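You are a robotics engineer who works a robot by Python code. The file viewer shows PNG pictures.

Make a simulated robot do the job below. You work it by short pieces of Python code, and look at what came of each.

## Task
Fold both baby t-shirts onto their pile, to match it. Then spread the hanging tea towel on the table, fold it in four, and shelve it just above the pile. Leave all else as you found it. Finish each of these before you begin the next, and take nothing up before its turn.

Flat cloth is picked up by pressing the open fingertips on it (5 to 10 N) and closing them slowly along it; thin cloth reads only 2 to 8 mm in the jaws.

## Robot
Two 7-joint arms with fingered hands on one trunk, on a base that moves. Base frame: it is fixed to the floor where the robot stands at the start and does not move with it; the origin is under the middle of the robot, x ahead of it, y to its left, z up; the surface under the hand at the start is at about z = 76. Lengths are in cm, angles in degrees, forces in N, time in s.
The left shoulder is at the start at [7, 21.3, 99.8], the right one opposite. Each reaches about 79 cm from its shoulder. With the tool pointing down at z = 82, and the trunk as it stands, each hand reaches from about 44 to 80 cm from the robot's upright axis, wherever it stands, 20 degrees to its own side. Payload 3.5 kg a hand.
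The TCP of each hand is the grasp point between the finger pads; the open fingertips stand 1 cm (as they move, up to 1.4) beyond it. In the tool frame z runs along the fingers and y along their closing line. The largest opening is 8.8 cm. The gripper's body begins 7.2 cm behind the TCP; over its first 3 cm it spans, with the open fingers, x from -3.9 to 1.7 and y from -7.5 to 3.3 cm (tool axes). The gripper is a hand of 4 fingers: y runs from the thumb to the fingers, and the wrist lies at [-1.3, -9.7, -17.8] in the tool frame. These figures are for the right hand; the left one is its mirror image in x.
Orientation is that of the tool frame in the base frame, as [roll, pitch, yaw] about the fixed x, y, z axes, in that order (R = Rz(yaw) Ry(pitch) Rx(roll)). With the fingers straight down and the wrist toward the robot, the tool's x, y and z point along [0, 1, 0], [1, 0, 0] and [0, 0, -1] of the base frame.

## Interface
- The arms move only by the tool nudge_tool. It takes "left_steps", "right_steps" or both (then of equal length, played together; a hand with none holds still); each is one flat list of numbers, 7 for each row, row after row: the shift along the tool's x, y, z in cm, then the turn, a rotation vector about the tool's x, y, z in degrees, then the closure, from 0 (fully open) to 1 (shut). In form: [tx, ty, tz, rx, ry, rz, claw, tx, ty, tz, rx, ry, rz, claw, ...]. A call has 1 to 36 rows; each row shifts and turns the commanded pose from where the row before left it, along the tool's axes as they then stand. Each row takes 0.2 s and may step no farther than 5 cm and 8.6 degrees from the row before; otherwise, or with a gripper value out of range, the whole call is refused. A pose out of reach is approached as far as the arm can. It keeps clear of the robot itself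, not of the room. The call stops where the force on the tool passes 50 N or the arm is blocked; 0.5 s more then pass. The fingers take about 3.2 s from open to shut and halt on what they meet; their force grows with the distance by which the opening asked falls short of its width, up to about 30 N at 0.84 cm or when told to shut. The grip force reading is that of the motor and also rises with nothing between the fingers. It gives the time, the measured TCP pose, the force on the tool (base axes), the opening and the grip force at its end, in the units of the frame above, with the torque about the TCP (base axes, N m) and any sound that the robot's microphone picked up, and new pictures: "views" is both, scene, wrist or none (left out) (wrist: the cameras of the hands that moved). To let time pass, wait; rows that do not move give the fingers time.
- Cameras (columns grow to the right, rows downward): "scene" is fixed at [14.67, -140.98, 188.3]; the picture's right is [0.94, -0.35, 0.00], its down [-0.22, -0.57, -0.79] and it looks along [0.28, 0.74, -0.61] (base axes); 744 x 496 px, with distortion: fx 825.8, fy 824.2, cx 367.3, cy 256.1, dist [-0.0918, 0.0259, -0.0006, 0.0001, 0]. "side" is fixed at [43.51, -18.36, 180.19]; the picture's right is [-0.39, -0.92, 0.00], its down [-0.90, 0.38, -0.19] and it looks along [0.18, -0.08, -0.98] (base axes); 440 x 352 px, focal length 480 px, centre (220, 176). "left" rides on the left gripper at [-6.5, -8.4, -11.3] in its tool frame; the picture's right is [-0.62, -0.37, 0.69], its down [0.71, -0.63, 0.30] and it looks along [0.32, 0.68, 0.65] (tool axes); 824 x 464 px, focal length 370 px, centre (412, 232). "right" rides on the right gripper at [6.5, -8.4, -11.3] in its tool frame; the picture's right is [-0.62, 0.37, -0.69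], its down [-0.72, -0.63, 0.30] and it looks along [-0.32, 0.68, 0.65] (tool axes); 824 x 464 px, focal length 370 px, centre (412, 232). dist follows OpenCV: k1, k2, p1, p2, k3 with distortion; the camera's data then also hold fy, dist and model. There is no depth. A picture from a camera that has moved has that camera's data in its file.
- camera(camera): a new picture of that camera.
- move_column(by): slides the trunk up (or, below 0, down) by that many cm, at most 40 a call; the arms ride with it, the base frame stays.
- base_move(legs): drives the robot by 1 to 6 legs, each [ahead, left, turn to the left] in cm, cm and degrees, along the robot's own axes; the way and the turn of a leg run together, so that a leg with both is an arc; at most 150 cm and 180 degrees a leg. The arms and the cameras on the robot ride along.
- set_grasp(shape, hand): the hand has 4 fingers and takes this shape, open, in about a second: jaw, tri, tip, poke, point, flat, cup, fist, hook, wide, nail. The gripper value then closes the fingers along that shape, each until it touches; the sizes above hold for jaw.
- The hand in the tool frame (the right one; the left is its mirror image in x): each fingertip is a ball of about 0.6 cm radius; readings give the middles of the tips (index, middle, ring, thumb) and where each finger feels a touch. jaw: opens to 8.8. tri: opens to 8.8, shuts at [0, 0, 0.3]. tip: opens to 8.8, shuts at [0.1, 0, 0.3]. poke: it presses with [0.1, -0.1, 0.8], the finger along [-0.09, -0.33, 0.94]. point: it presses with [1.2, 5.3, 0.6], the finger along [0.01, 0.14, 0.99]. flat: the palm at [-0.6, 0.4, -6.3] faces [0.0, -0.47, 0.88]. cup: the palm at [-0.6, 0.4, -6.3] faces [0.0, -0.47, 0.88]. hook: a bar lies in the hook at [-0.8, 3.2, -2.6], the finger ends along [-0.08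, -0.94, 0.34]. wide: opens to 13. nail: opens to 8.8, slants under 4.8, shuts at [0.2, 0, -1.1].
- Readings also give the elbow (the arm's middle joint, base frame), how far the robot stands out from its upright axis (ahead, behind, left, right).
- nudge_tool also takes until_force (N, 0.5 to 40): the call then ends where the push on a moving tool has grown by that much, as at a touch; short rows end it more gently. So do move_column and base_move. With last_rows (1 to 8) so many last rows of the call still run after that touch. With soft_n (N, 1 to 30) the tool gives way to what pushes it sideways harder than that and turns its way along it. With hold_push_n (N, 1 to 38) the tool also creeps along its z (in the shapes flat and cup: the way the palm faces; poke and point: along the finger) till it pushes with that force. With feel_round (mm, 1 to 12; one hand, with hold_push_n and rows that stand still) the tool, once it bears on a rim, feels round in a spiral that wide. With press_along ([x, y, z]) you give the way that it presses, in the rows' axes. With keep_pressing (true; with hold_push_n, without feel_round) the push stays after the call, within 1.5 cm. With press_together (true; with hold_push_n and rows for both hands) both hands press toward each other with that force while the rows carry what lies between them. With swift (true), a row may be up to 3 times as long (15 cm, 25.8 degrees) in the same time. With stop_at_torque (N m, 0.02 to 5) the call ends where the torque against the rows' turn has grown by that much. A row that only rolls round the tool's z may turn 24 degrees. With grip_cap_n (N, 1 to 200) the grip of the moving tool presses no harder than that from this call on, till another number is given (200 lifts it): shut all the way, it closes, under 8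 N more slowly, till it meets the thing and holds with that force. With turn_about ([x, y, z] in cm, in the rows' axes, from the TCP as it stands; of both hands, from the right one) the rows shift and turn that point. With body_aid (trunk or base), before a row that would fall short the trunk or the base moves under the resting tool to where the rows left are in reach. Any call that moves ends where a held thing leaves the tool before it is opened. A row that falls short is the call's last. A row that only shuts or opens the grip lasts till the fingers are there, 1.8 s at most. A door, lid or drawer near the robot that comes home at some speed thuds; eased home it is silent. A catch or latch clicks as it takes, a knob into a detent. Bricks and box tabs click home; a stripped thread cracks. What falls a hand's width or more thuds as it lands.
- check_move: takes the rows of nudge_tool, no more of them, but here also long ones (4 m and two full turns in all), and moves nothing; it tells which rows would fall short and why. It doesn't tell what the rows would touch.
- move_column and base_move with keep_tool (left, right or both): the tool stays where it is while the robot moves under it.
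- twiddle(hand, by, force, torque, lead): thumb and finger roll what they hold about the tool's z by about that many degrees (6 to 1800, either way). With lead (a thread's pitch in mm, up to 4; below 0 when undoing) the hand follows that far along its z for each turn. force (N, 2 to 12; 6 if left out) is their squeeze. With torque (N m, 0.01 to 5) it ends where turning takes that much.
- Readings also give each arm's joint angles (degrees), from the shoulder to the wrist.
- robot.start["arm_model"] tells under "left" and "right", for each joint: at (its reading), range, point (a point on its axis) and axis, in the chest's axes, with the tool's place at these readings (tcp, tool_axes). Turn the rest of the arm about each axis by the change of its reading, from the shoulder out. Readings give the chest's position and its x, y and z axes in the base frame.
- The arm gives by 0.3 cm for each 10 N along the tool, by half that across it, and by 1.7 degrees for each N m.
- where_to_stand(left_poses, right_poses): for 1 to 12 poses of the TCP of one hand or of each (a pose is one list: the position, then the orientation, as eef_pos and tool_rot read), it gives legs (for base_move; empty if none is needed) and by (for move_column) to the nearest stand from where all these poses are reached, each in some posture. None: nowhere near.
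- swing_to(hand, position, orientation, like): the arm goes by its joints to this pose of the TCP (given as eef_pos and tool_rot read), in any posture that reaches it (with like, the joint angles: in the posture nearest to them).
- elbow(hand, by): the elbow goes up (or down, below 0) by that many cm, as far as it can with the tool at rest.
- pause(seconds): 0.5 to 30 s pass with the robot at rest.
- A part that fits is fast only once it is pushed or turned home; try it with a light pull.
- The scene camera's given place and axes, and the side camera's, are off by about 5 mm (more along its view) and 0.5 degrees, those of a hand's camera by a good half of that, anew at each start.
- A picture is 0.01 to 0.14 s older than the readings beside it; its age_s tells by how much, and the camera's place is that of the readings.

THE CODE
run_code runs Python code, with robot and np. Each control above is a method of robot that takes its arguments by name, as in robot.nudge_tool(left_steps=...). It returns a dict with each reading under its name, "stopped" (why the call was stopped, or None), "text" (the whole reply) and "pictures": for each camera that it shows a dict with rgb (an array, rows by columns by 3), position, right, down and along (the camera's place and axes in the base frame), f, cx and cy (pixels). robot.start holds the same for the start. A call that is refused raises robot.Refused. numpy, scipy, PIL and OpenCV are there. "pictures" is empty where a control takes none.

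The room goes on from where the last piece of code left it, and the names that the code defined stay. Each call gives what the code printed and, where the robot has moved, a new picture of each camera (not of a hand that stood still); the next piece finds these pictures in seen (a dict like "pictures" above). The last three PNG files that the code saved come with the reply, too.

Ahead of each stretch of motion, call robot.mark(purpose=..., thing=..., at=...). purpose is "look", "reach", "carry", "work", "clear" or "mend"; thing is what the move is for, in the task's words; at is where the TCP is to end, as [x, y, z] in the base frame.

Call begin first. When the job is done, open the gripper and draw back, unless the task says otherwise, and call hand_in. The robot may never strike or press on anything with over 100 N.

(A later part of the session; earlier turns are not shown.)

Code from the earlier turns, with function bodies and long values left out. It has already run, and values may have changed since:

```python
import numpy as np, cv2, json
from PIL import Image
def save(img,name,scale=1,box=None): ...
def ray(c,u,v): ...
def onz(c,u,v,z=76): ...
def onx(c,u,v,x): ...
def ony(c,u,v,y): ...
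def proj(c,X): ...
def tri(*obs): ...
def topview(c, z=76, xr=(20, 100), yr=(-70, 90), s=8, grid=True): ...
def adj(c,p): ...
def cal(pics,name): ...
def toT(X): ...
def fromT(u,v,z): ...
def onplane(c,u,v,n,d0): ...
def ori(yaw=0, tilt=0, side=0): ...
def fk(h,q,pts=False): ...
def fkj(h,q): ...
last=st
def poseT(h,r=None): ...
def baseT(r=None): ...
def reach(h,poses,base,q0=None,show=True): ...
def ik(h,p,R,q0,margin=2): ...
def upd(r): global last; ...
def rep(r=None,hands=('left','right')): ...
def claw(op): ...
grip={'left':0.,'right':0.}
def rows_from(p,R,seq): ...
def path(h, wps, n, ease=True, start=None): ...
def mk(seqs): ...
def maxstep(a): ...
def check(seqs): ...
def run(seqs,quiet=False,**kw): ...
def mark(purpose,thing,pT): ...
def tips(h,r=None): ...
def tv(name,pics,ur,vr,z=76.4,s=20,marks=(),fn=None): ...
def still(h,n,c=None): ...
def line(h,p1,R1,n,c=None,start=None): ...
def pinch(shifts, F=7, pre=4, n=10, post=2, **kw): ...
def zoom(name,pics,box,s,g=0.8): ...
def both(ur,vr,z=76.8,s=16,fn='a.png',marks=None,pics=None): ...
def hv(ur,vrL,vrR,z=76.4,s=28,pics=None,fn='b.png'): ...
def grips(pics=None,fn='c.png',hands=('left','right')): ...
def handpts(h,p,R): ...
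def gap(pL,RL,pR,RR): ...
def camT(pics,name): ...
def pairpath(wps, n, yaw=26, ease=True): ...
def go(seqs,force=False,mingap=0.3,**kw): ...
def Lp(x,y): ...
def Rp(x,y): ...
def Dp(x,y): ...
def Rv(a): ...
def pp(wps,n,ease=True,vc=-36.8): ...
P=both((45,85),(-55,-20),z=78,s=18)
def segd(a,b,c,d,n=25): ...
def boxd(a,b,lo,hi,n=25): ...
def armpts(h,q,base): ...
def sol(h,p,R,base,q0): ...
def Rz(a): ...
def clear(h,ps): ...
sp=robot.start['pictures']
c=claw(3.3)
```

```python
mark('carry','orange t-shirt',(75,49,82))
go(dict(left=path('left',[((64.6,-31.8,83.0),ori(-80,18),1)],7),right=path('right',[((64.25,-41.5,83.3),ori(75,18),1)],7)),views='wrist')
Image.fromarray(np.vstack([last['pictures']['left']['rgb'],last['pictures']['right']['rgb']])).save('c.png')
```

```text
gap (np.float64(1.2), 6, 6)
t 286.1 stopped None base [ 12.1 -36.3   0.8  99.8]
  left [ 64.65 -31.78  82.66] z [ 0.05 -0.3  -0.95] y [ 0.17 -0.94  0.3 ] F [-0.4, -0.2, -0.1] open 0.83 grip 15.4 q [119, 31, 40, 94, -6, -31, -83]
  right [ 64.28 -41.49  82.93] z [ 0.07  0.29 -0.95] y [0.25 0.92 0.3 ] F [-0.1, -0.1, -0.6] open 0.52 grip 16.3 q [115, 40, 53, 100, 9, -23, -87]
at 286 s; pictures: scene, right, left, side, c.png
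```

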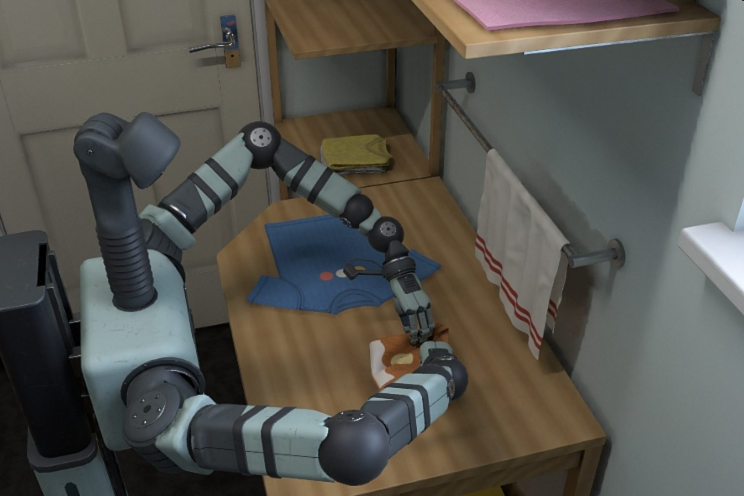

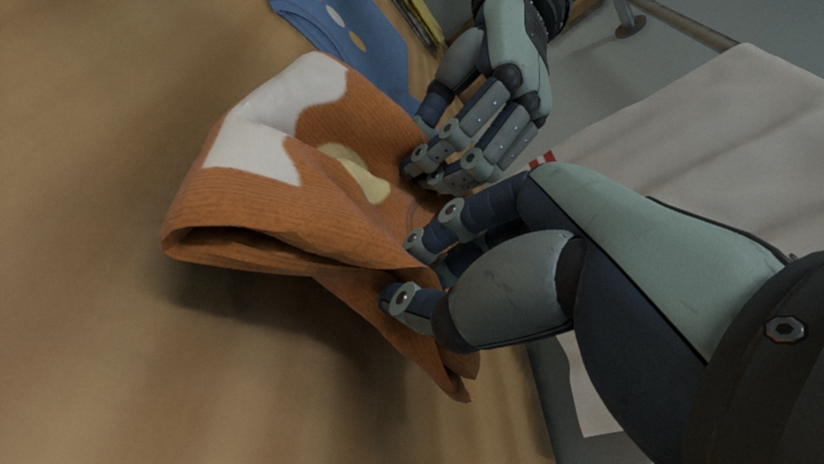

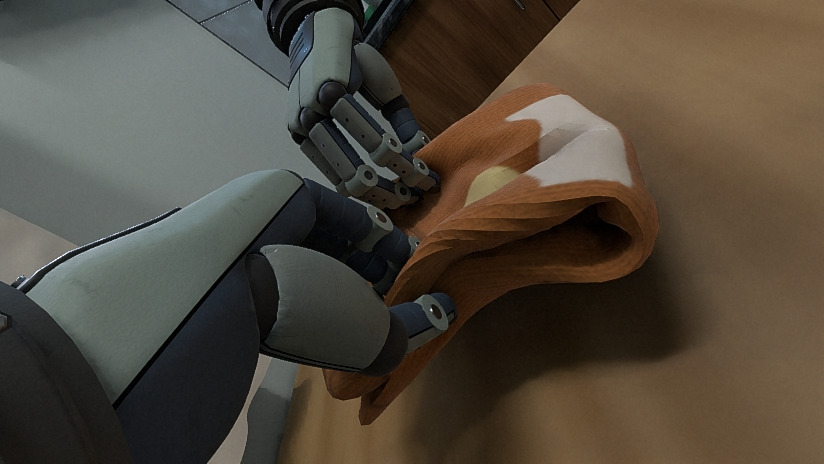

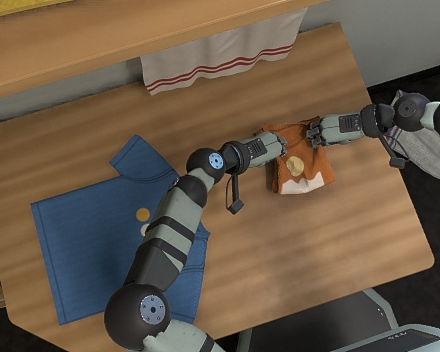

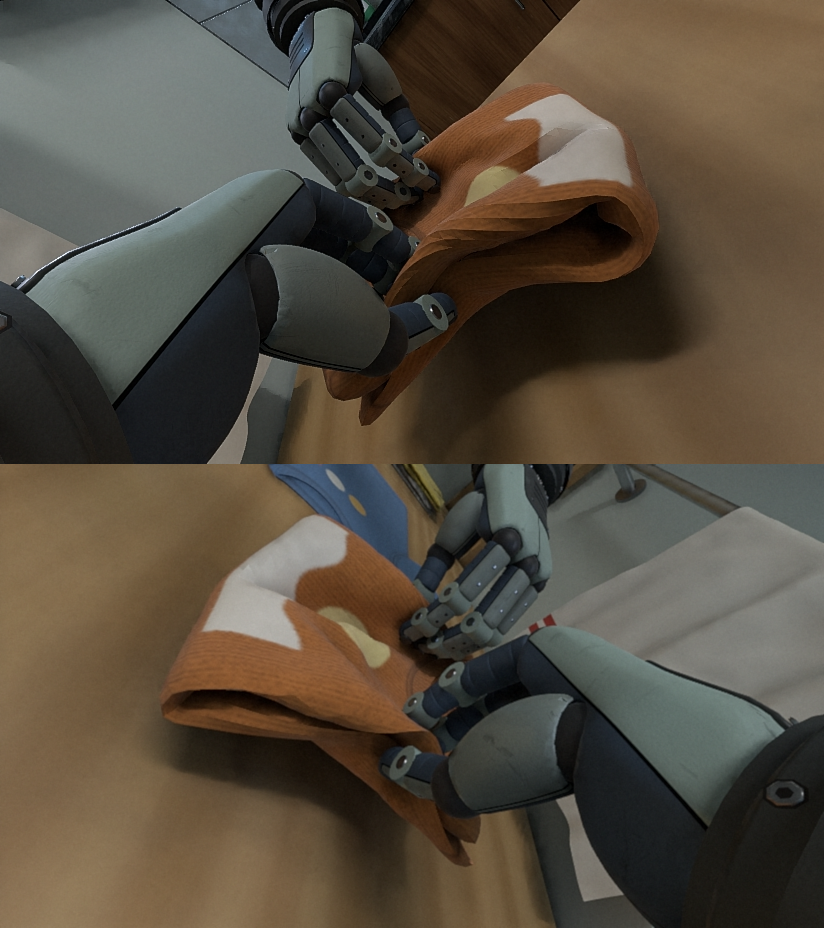

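```python
def grab():
    pl,Rl=poseT('left'); pr,Rr=poseT('right'); c=(pl+pr)/2
    return dict(c=c,left=(pl-c,Rl),right=(pr-c,Rr))
def carry(G,wps,n,ease=True):
    # wps: (centre, turn, t[, spread]) relative to the pose pair G
    out={}
    for h in ('left','right'):
        d,R=G[h]
        out[h]=path(h,[(np.array(w[0])+Rz(w[1])@(d*(1+(w[3] if len(w)>3 else 0)/np.linalg.norm(d))),Rz(w[1])@R,grip[h],w[2]) for w in wps],n,ease)
    return out
G=grab(); print(G['c'])
go(carry(G,[((65.5,-32,86),-1,5),((70.0,-14.7,87.0),-6,22)],16),views='none')
for h in ('left','right'):
    print(h,armpts(h,last[h+'_joint angles'],baseT())[3:], toT(last[h+'_elbow']))
b1=(15,20,3,baseT()[3])
for h in ('left','right'):
    ps=np.array(armpts(h,last[h+'_joint angles'],b1)); print(h,ps[3:].round(0).tolist(),clear(h,ps))
```

```text
[ 64.46727384 -36.63358437  82.795     ]
gap (np.float64(1.9), 6, 6)
t 291.6 stopped None base [ 12.1 -36.3   0.8  99.9]
  left [70.78 -9.9  86.69] z [ 0.02 -0.31 -0.95] y [ 0.07 -0.95  0.31] F [-0.4, 0.0, -0.1] open 0.74 grip 16.0 q [110, 40, 41, 50, -13, -79, -88]
  right [ 69.18 -19.56  87.18] z [ 0.1   0.28 -0.95] y [0.34 0.89 0.3 ] F [0.1, 0.3, -0.4] open 0.5 grip 15.7 q [111, 3, 63, 70, 14, -17, -67]
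left [array([ 41.6419818 ,   2.8490391 , 106.04567893]), array([ 63.33673761,   5.92252612, 101.64609399]), array([ 70.49615267,   5.15547809, 101.05642173]), array([70.82402586,  0.65498712, 97.89735855])] [ 41.85239303   2.44444226 106.        ]
right [array([ 47.37175518, -55.8834385 , 109.03155011]), array([ 60.70459965, -38.43098567, 104.91922124]), array([ 64.72411329, -33.43969855, 101.56943573]), array([ 66.31816125, -29.24329827,  98.39487501])] [ 47.44967164 -56.16921632 109.21      ]
left [[43.0, 60.0, 106.0], [65.0, 64.0, 102.0], [72.0, 64.0, 101.0], [72.0, 59.0, 98.0]] [0.2 4.5 3.5 7. ]
right [[51.0, 2.0, 109.0], [64.0, 20.0, 105.0], [67.0, 25.0, 102.0], [69.0, 29.0, 98.0]] [36.   8.6 42.8 42.6]
at 292 s; pictures: scene, right, left, side
```

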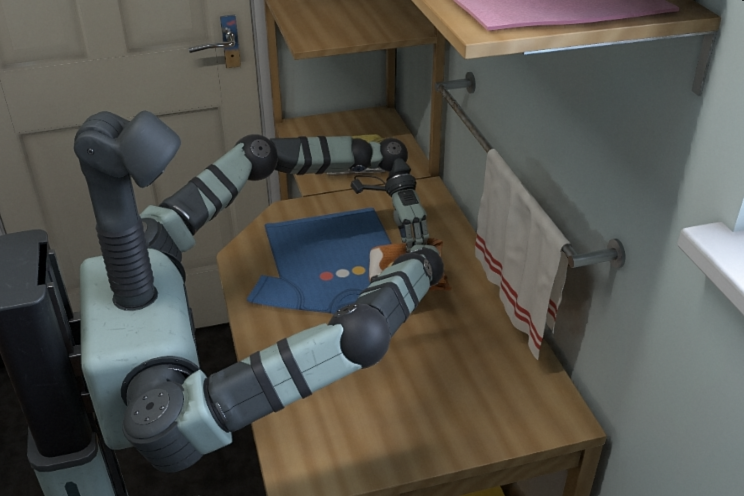

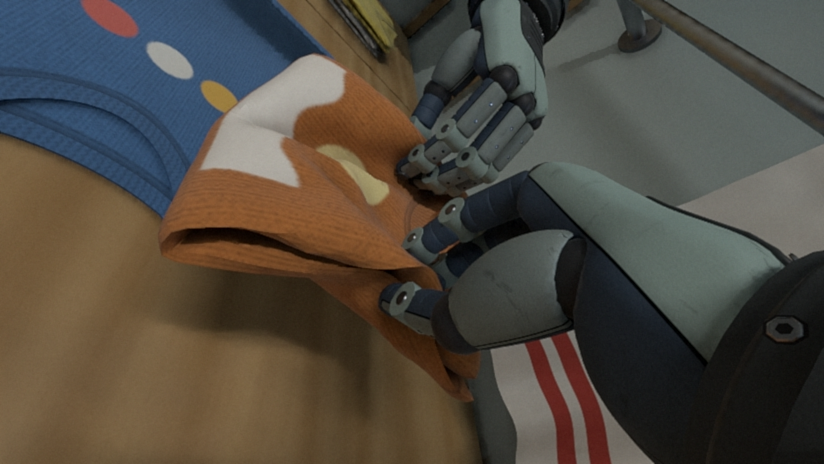

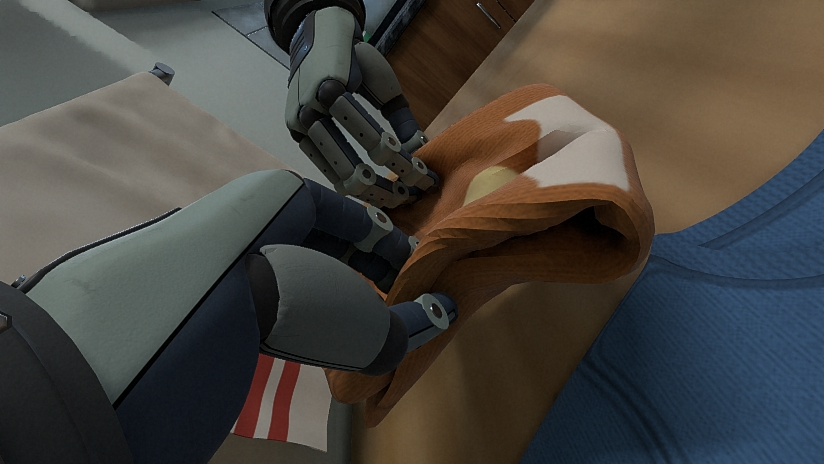

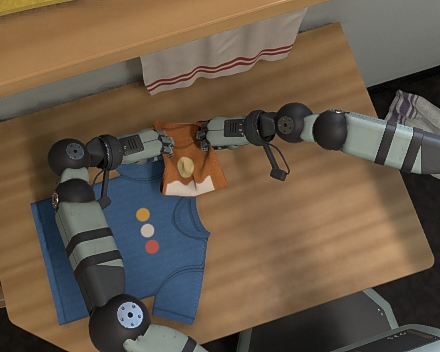

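```python
def leg(u,v,hd):
    b=baseT(); dh=hd-b[2]; m=np.radians(b[2]+dh/2); d=np.array([u-b[0],v-b[1]])
    k=1 if abs(dh)<1e-3 else np.radians(dh)/2/np.sin(np.radians(dh)/2)
    return [float(k*(d[0]*np.cos(m)+d[1]*np.sin(m))),float(k*(-d[0]*np.sin(m)+d[1]*np.cos(m))),float(dh)]
print(leg(15,16,4))
upd(robot.base_move(legs=[leg(15,16,4)])); rep()
pl=robot.camera(camera='left')['pictures']; pr=robot.camera(camera='right')['pictures']; sc=last['pictures']
Image.fromarray(np.hstack([tv('left',pl,(56,90),(32,60),80,20,list(tips('left'))),tv('right',pr,(56,90),(28,56),80,20,list(tips('right')))])).save('a.png')
zoom('scene',sc,(220,0,460,220),4.5).save('b.png')
for h in ('left','right'):
    ps=np.array(armpts(h,last[h+'_joint angles'],baseT())); print(h,ps[3:].round(0).tolist(),clear(h,ps))
```

```text
[5.02975299759625, 52.13071614849081, 3.2300000000000004]
t 294.7 stopped None base [ 14.8  14.9   4.1 100. ]
  left [71.81 45.5  86.67] z [ 0.03 -0.31 -0.95] y [ 0.13 -0.94  0.31] F [-0.5, 0.2, 0.0] open 0.74 grip 15.7 q [110, 39, 40, 51, -13, -79, -88]
  right [70.86 35.79 87.17] z [ 0.08  0.29 -0.95] y [0.29 0.91 0.3 ] F [0.2, 0.4, -0.7] open 0.5 grip 16.6 q [111, 3, 63, 70, 14, -17, -67]
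left [[42.0, 56.0, 106.0], [64.0, 60.0, 102.0], [71.0, 59.0, 101.0], [71.0, 55.0, 98.0]] [ 4.3  4.6  8.  11.3]
right [[51.0, -3.0, 109.0], [63.0, 16.0, 105.0], [67.0, 21.0, 102.0], [69.0, 25.0, 98.0]] [39.9 11.  46.1 46.7]
at 295 s; pictures: scene, right, left, side, a.png, b.png
```

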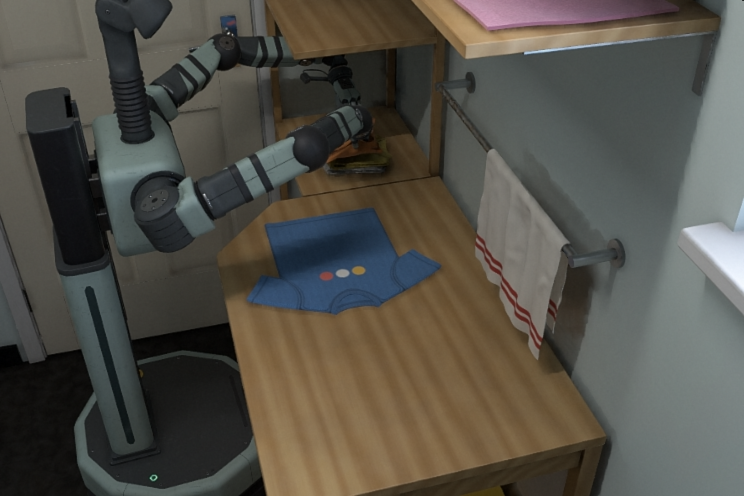

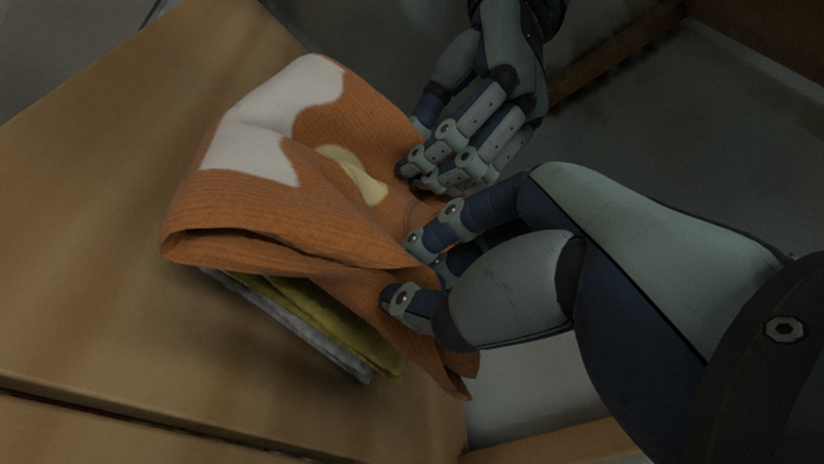

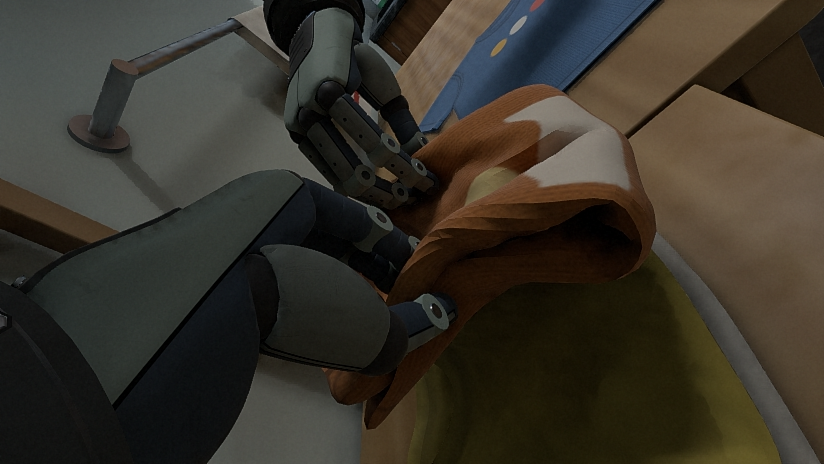

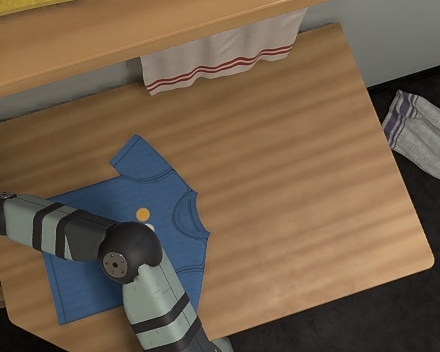

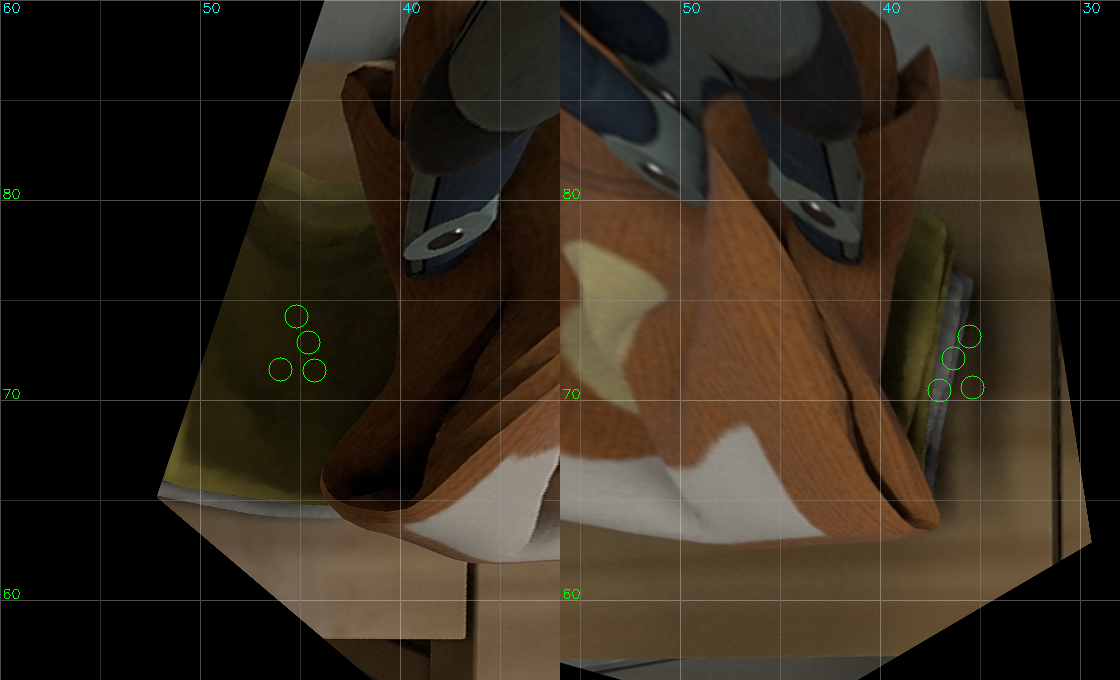

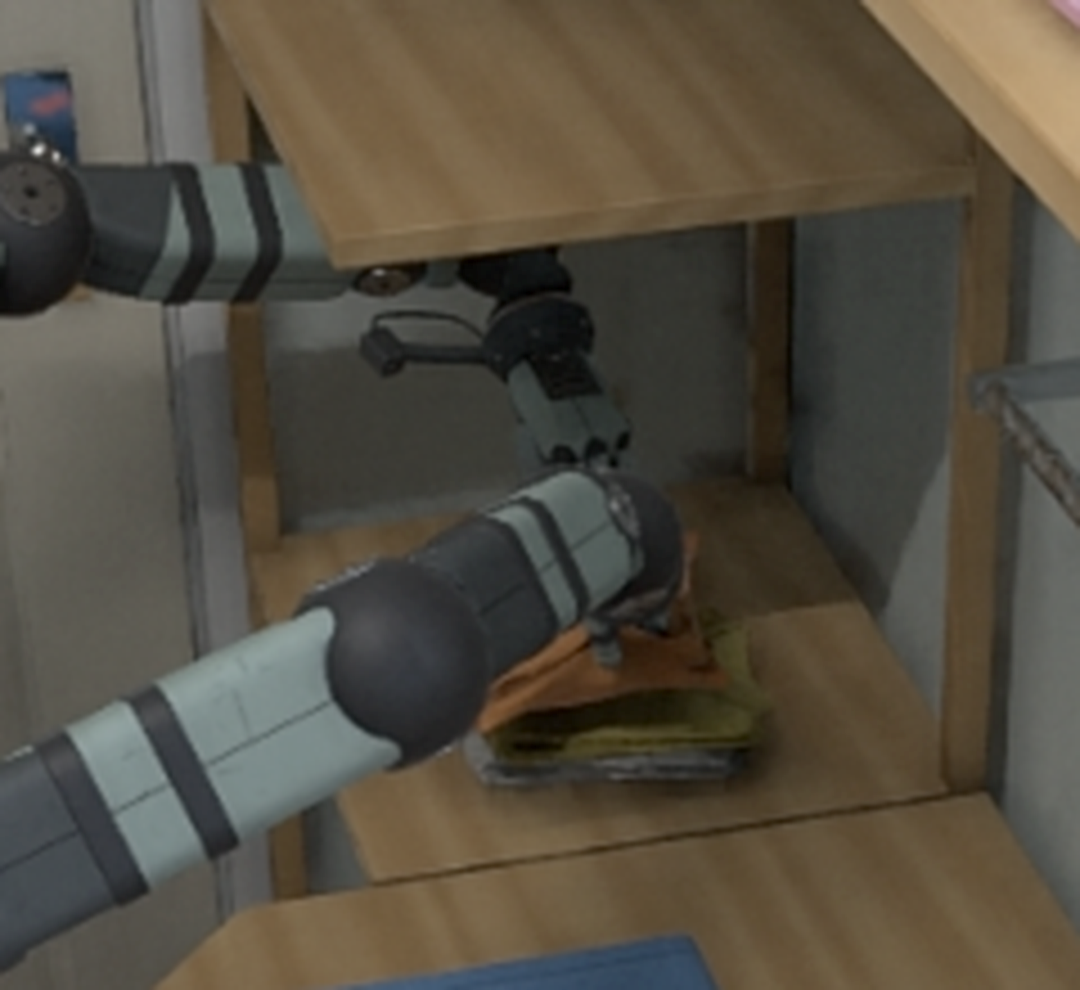

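```python
cl=camT(pl,'left'); cr=camT(pr,'right'); cs=camT(sp,'scene')
Image.fromarray(np.hstack([np.array(zoom('left',pl,(360,300,520,460),4,0.5)),np.array(zoom('right',pr,(290,270,450,430),4,0.5))])).save('a.png')
zoom('scene',P,(310,120,410,190),11,0.8).save('b.png')
Image.fromarray(np.hstack([tv('left',pl,(60,86),(38,56),79.5,26),tv('right',pr,(60,86),(32,46),78.5,26)])).point(lambda v:255*(v/255)**0.6).save('c.png')
```

```text
at 295 s; pictures: a.png, b.png, c.png
```

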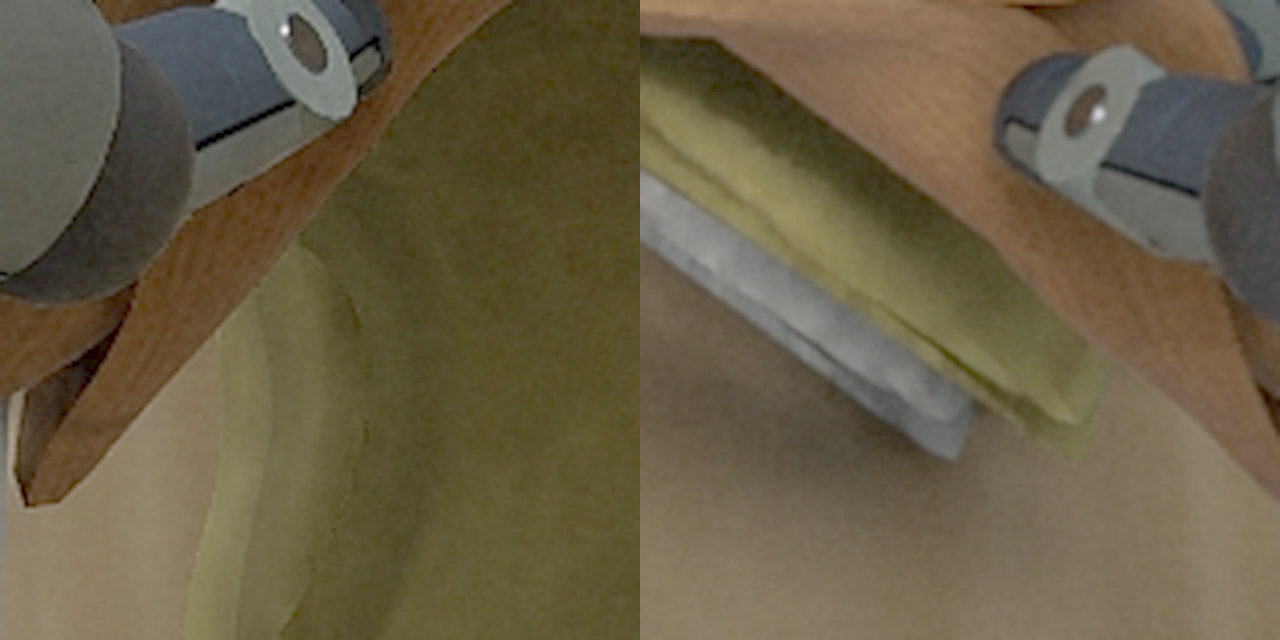

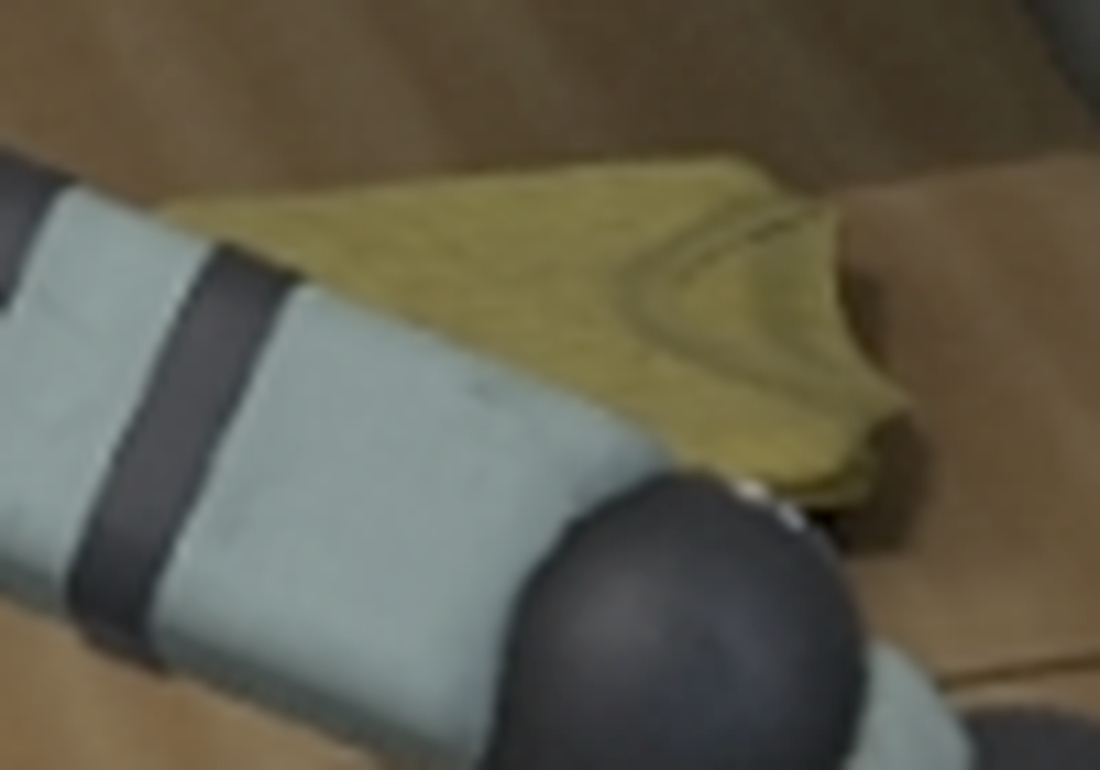

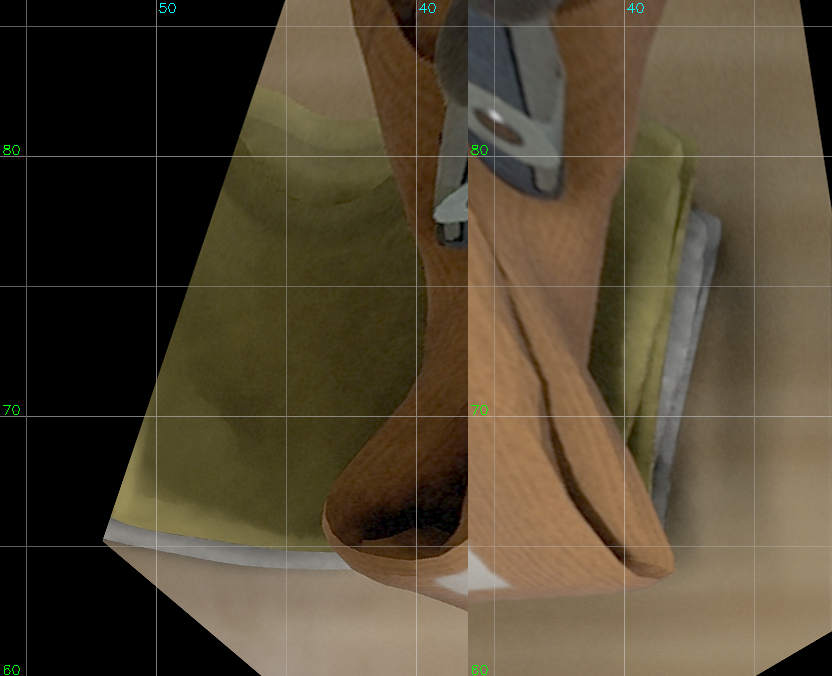

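```python
G=grab(); print(G['c'])
mark('carry','orange t-shirt',(74.7,49.4,81.4))
go(carry(G,[((73.7,44.0,86.0),-1,5),((74.25,44.55,84.0),-1,8),((74.25,44.55,81.7),-1,12)],12),views='wrist')
for h in ('left','right'):
    ps=np.array(armpts(h,last[h+'_joint angles'],baseT())); print(h,ps[3:].round(0).tolist(),clear(h,ps))
Image.fromarray(np.vstack([last['pictures']['left']['rgb'],last['pictures']['right']['rgb']])).point(lambda v:255*(v/255)**0.65).save('c.png')
```

```text
[71.33841638 40.64418345 86.92      ]
gap (np.float64(2.0), 6, 6)
{'left_steps': (np.float64(1.01), np.float64(0.24)), 'right_steps': (np.float64(1.01), np.float64(0.24))} left hand would fall short: row 5, 6, 7 (row 5: the arm is stretched; short by 0.4 cm and 0.0 degrees; no clear posture reaches the last pose from here; it does with the base 10.0 cm ahead and 0.0 to the left; it does with the tool turned by [22.0, -20.0, 6.0] degrees about the base axes; with body_aid the robot looks for a place from which the rows are in reach)
left fingertips at the last pose, as now bent (base frame): [[78.5, 41.1, 81.5], [79.9, 41.2, 81.5], [81.3, 41.7, 81.6], [78.7, 42.7, 81.3]]
right fingertips at the last pose, as now bent (base frame): [[76.7, 34.0, 81.9], [78.2, 33.2, 82.0], [79.2, 32.3, 82.0], [76.7, 32.4, 81.8]]
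Traceback (most recent call last):
  File "code91", line 3, in <module>
    go(carry(G,[((73.7,44.0,86.0),-1,5),((74.25,44.55,84.0),-1,8),((74.25,44.55,81.7),-1,12)],12),views='wrist')
    ~~^^^^^^^^^^^^^^^^^^^^^^^^^^^^^^^^^^^^^^^^^^^^^^^^^^^^^^^^^^^^^^^^^^^^^^^^^^^^^^^^^^^^^^^^^^^^^^^^^^^^^^^^^^
  File "code46", line 9, in go
    print(ms,t); raise RuntimeError('not run')
                 ^^^^^^^^^^^^^^^^^^^^^^^^^^^^^
RuntimeError: not run
at 295 s; pictures: scene, side
```

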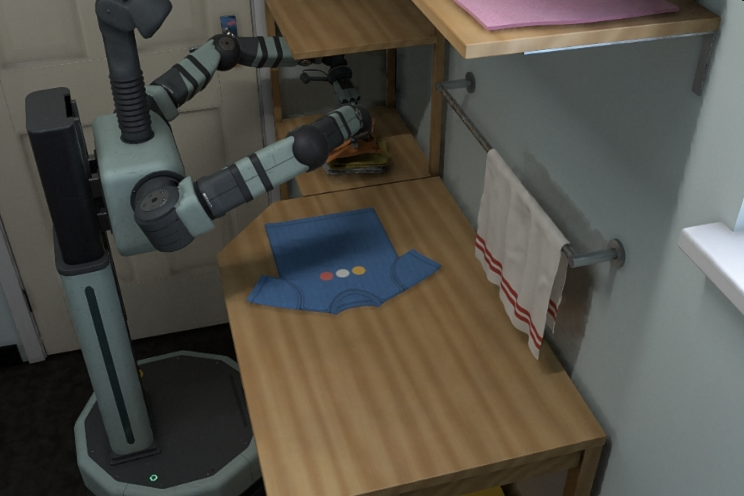

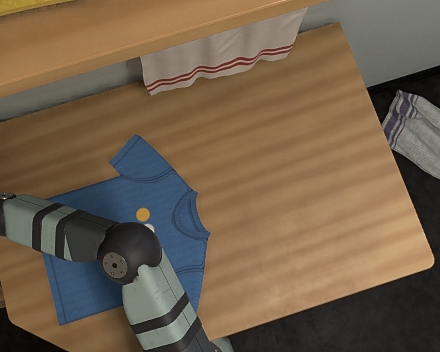

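```python
upd(robot.base_move(legs=[leg(16.0,18.8,3.2)])); rep()
G=grab(); print(G['c'])
for h in ('left','right'):
    ps=np.array(armpts(h,last[h+'_joint angles'],baseT())); print(h,ps[3:].round(0).tolist(),clear(h,ps))
yl=np.degrees(np.arctan2(G['left'][1][1,1],G['left'][1][0,1])); dturn=(-80-4)-yl; print(yl,dturn)
go(carry(G,[((74.1,44.5,85.0),dturn,5),((74.25,44.55,81.7),dturn,10)],10),views='wrist')
for h in ('left','right'):
    ps=np.array(armpts(h,last[h+'_joint angles'],baseT())); print(h,ps[3:].round(0).tolist(),clear(h,ps))
Image.fromarray(np.vstack([last['pictures']['left']['rgb'],last['pictures']['right']['rgb']])).point(lambda v:255*(v/255)**0.65).save('c.png')
```

```text
t 296.7 stopped None base [15.9 19.   3.4 99.9]
  left [73.4  48.3  86.77] z [ 0.03 -0.31 -0.95] y [ 0.11 -0.94  0.31] F [-0.3, -0.4, 0.1] open 0.74 grip 16.5 q [110, 40, 40, 51, -13, -79, -88]
  right [72.29 38.59 87.24] z [ 0.09  0.29 -0.95] y [0.3 0.9 0.3] F [0.2, -0.3, -0.4] open 0.5 grip 15.9 q [111, 3, 63, 70, 14, -17, -67]
[72.84757631 43.44463633 87.005     ]
left [[44.0, 59.0, 106.0], [65.0, 63.0, 102.0], [72.0, 63.0, 101.0], [73.0, 58.0, 98.0]] [1.  4.3 4.3 7.8]
right [[52.0, 1.0, 109.0], [64.0, 19.0, 105.0], [68.0, 24.0, 102.0], [70.0, 29.0, 98.0]] [36.8  9.  43.7 43.2]
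-83.10003340016044 -0.8999665998395585
gap (np.float64(2.0), 6, 6)
t 299.2 stopped None base [ 15.9  19.    3.4 100. ]
  left [74.97 49.48 81.7 ] z [ 0.03 -0.31 -0.95] y [ 0.1  -0.95  0.31] F [0.3, 0.6, 4.3] open 0.74 grip 16.1 q [96, 34, 48, 33, -13, -86, -93]
  right [73.65 39.71 82.32] z [ 0.09  0.29 -0.95] y [0.31 0.9  0.31] F [1.2, -0.5, 6.1] open 0.5 grip 15.8 q [104, -1, 60, 63, 10, -17, -69]
left [[46.0, 57.0, 101.0], [67.0, 64.0, 97.0], [74.0, 64.0, 96.0], [75.0, 60.0, 93.0]] [1.9 9.  6.6 7.5]
right [[53.0, 3.0, 106.0], [66.0, 20.0, 100.0], [70.0, 25.0, 97.0], [71.0, 30.0, 93.0]] [36.1 12.1 44.  42.1]
at 299 s; pictures: scene, right, left, side, c.png
```

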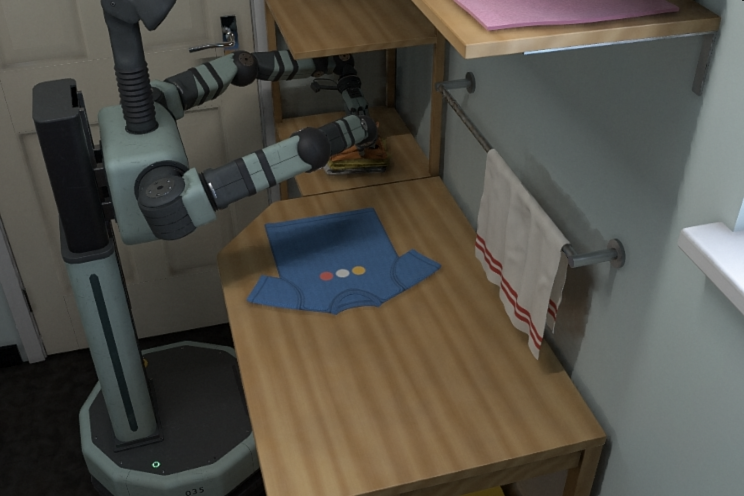

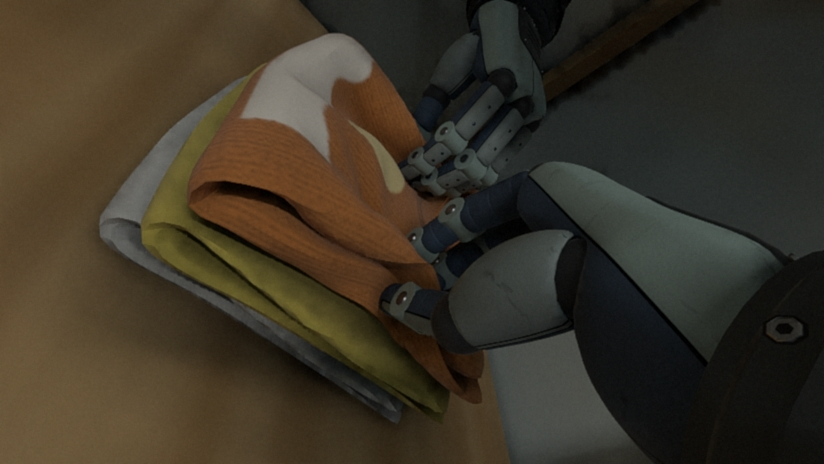

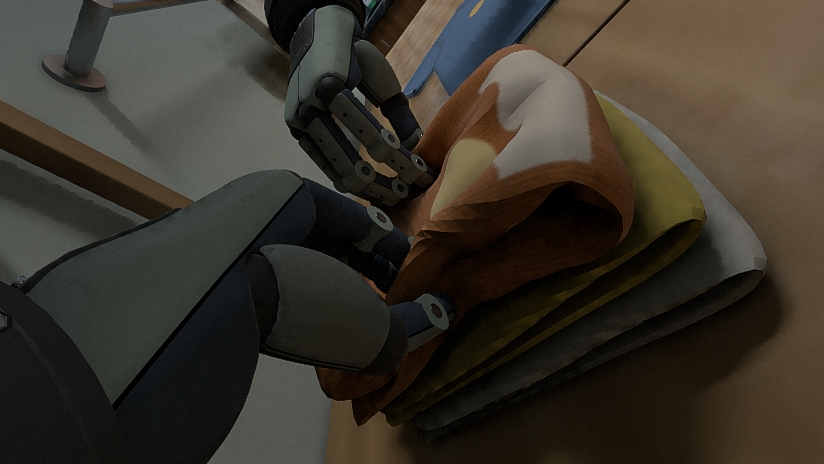

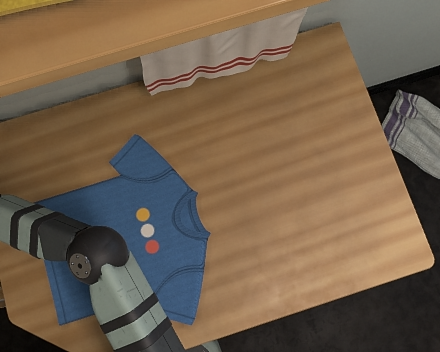

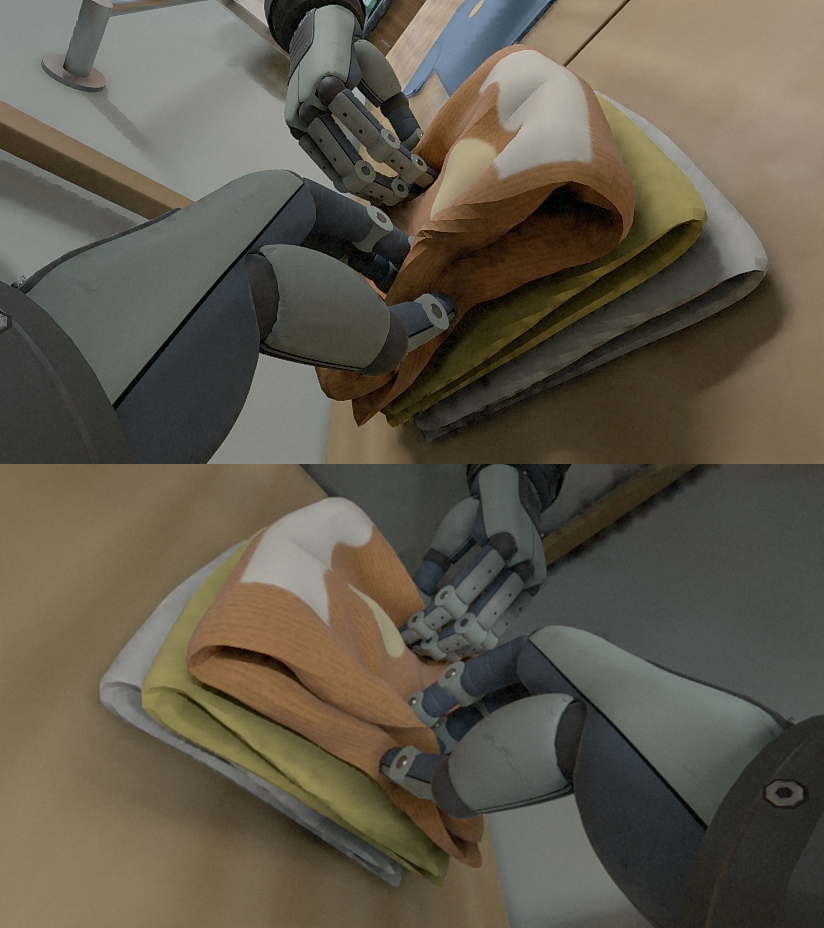

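```python
pp_=last['pictures']
Image.fromarray(np.vstack([np.hstack([tv('left',pp_,(60,86),(38,58),z,22,list(tips('left'))),tv('right',pp_,(60,86),(32,52),z,22,list(tips('right')))]) for z in (79.3,81.3)])).point(lambda v:255*(v/255)**0.6).save('c.png')
cl=camT(pp_,'left'); cr=camT(pp_,'right'); print(cl['position'],cr['position'])
for nm,c,px,z in [('yel near L',cl,(706,217),79.3),('yel far L',cl,(390,425),78.5),('grey near L',cl,(767,268),77.2),('grey far L',cl,(430,441),76.2),('or near L',cl,(630,225),81.3),('or far L',cl,(358,426),81),
   ('yel near R',cr,(143,235),79.3),('yel far R',cr,(445,421),78.5),('grey near R',cr,(100,228),77.2),('grey far R',cr,(397,422),76.2),('or near R',cr,(189,203),81.3),('or far R',cr,(479,403),81)]:
    print(nm,onz(c,*px,z).round(1))
```

```text
[67.44090301 60.20515959 90.036106  ] [63.70096269 30.71105125 90.02214   ]
yel near L [66.1 51.8 79.3]
yel far L [82.1 50.4 78.5]
grey near L [66.  52.8 77.2]
grey far L [81.8 50.8 76.2]
or near L [67.7 52.2 81.3]
or far L [81.2 51.6 81. ]
yel near R [65.1 38.9 79.3]
yel far R [81.1 37.2 78.5]
grey near R [64.2 40.1 77.2]
grey far R [79.9 37.5 76.2]
or near R [65.4 39.  81.3]
or far R [80.5 37.2 81. ]
at 299 s; pictures: c.png
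```

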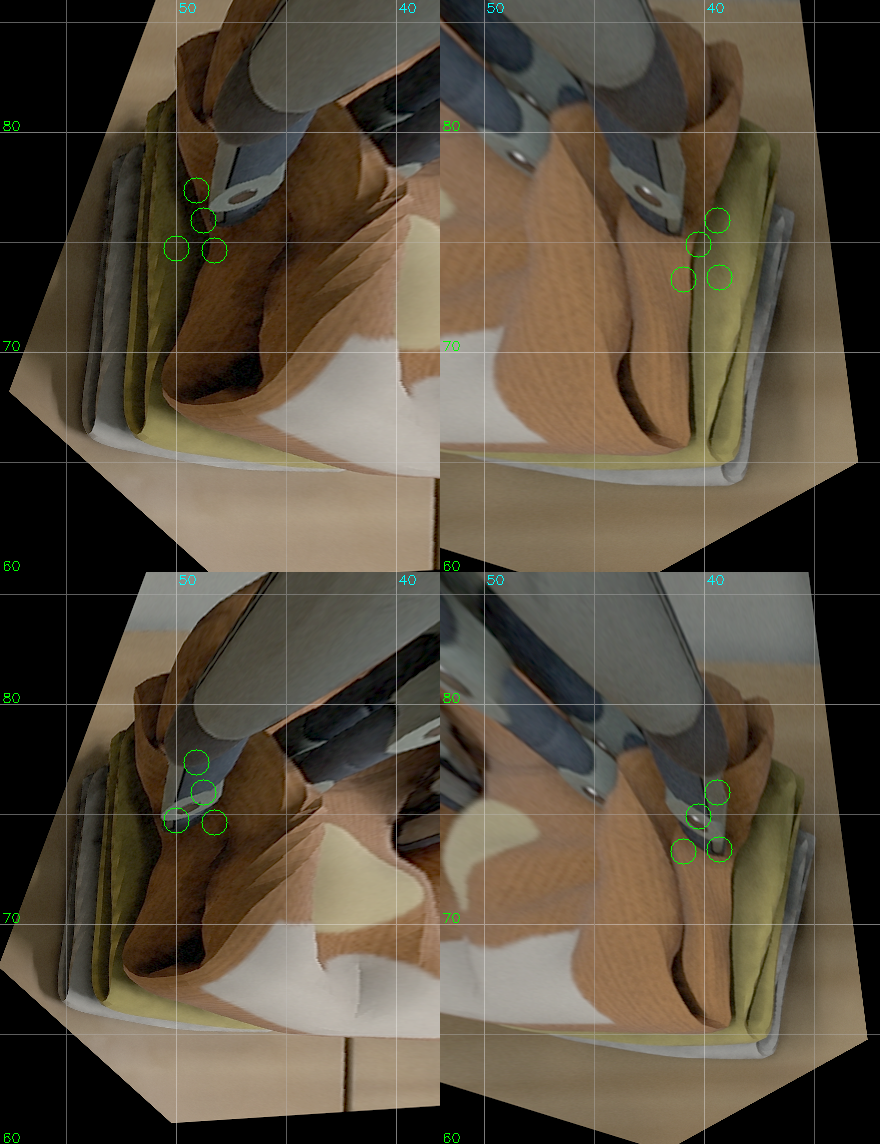

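```python
mark('clear','orange t-shirt',(73,49.5,89))
def release_sides(z_up=7,back=(-2,0)):
    S={}
    for h in ('left','right'):
        p,R=poseT(h); y=R[:,1].copy(); y[2]=0; y/=np.linalg.norm(y); yaw=np.degrees(np.arctan2(y[1],y[0]))
        c=claw(3.6)
        S[h]=path(h,[(p-0.3*y+[0,0,0.35],ori(yaw,16),claw(1.6),3),(p-1.1*y+[0,0,0.6],ori(yaw,12),c,7),(p-1.5*y+[0,0,2.2],ori(yaw,9),c,10),(p-1.3*y+[back[0],back[1],z_up],ori(yaw,8),c,14)],14,ease=False)
    return S
go(release_sides(),views='wrist')
for h in ('left','right'):
    ps=np.array(armpts(h,last[h+'_joint angles'],baseT())); print(h,ps[3:].round(0).tolist(),clear(h,ps))
Image.fromarray(np.vstack([last['pictures']['left']['rgb'],last['pictures']['right']['rgb']])).point(lambda v:255*(v/255)**0.65).save('c.png')
```

```text
gap (np.float64(2.2), 6, 6)
t 303.1 stopped None base [15.9 19.   3.4 99.9]
  left [72.84 50.73 88.42] z [ 0.01 -0.14 -0.99] y [ 0.1  -0.99  0.14] F [-0.6, 0.2, -0.1] open 3.64 grip 0.0 q [118, 36, 28, 51, -15, -80, -87]
  right [71.18 38.57 88.89] z [ 0.04  0.12 -0.99] y [0.32 0.94 0.13] F [0.3, 0.1, -0.2] open 3.64 grip 0.0 q [118, -4, 60, 64, 22, -26, -62]
left [[43.0, 58.0, 109.0], [65.0, 63.0, 106.0], [72.0, 63.0, 105.0], [72.0, 59.0, 101.0]] [1.4 0.8 6.6 8. ]
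right [[50.0, 4.0, 112.0], [63.0, 22.0, 109.0], [68.0, 27.0, 106.0], [69.0, 30.0, 102.0]] [34.8  4.2 41.8 41.3]
at 303 s; pictures: scene, right, left, side, c.png
```

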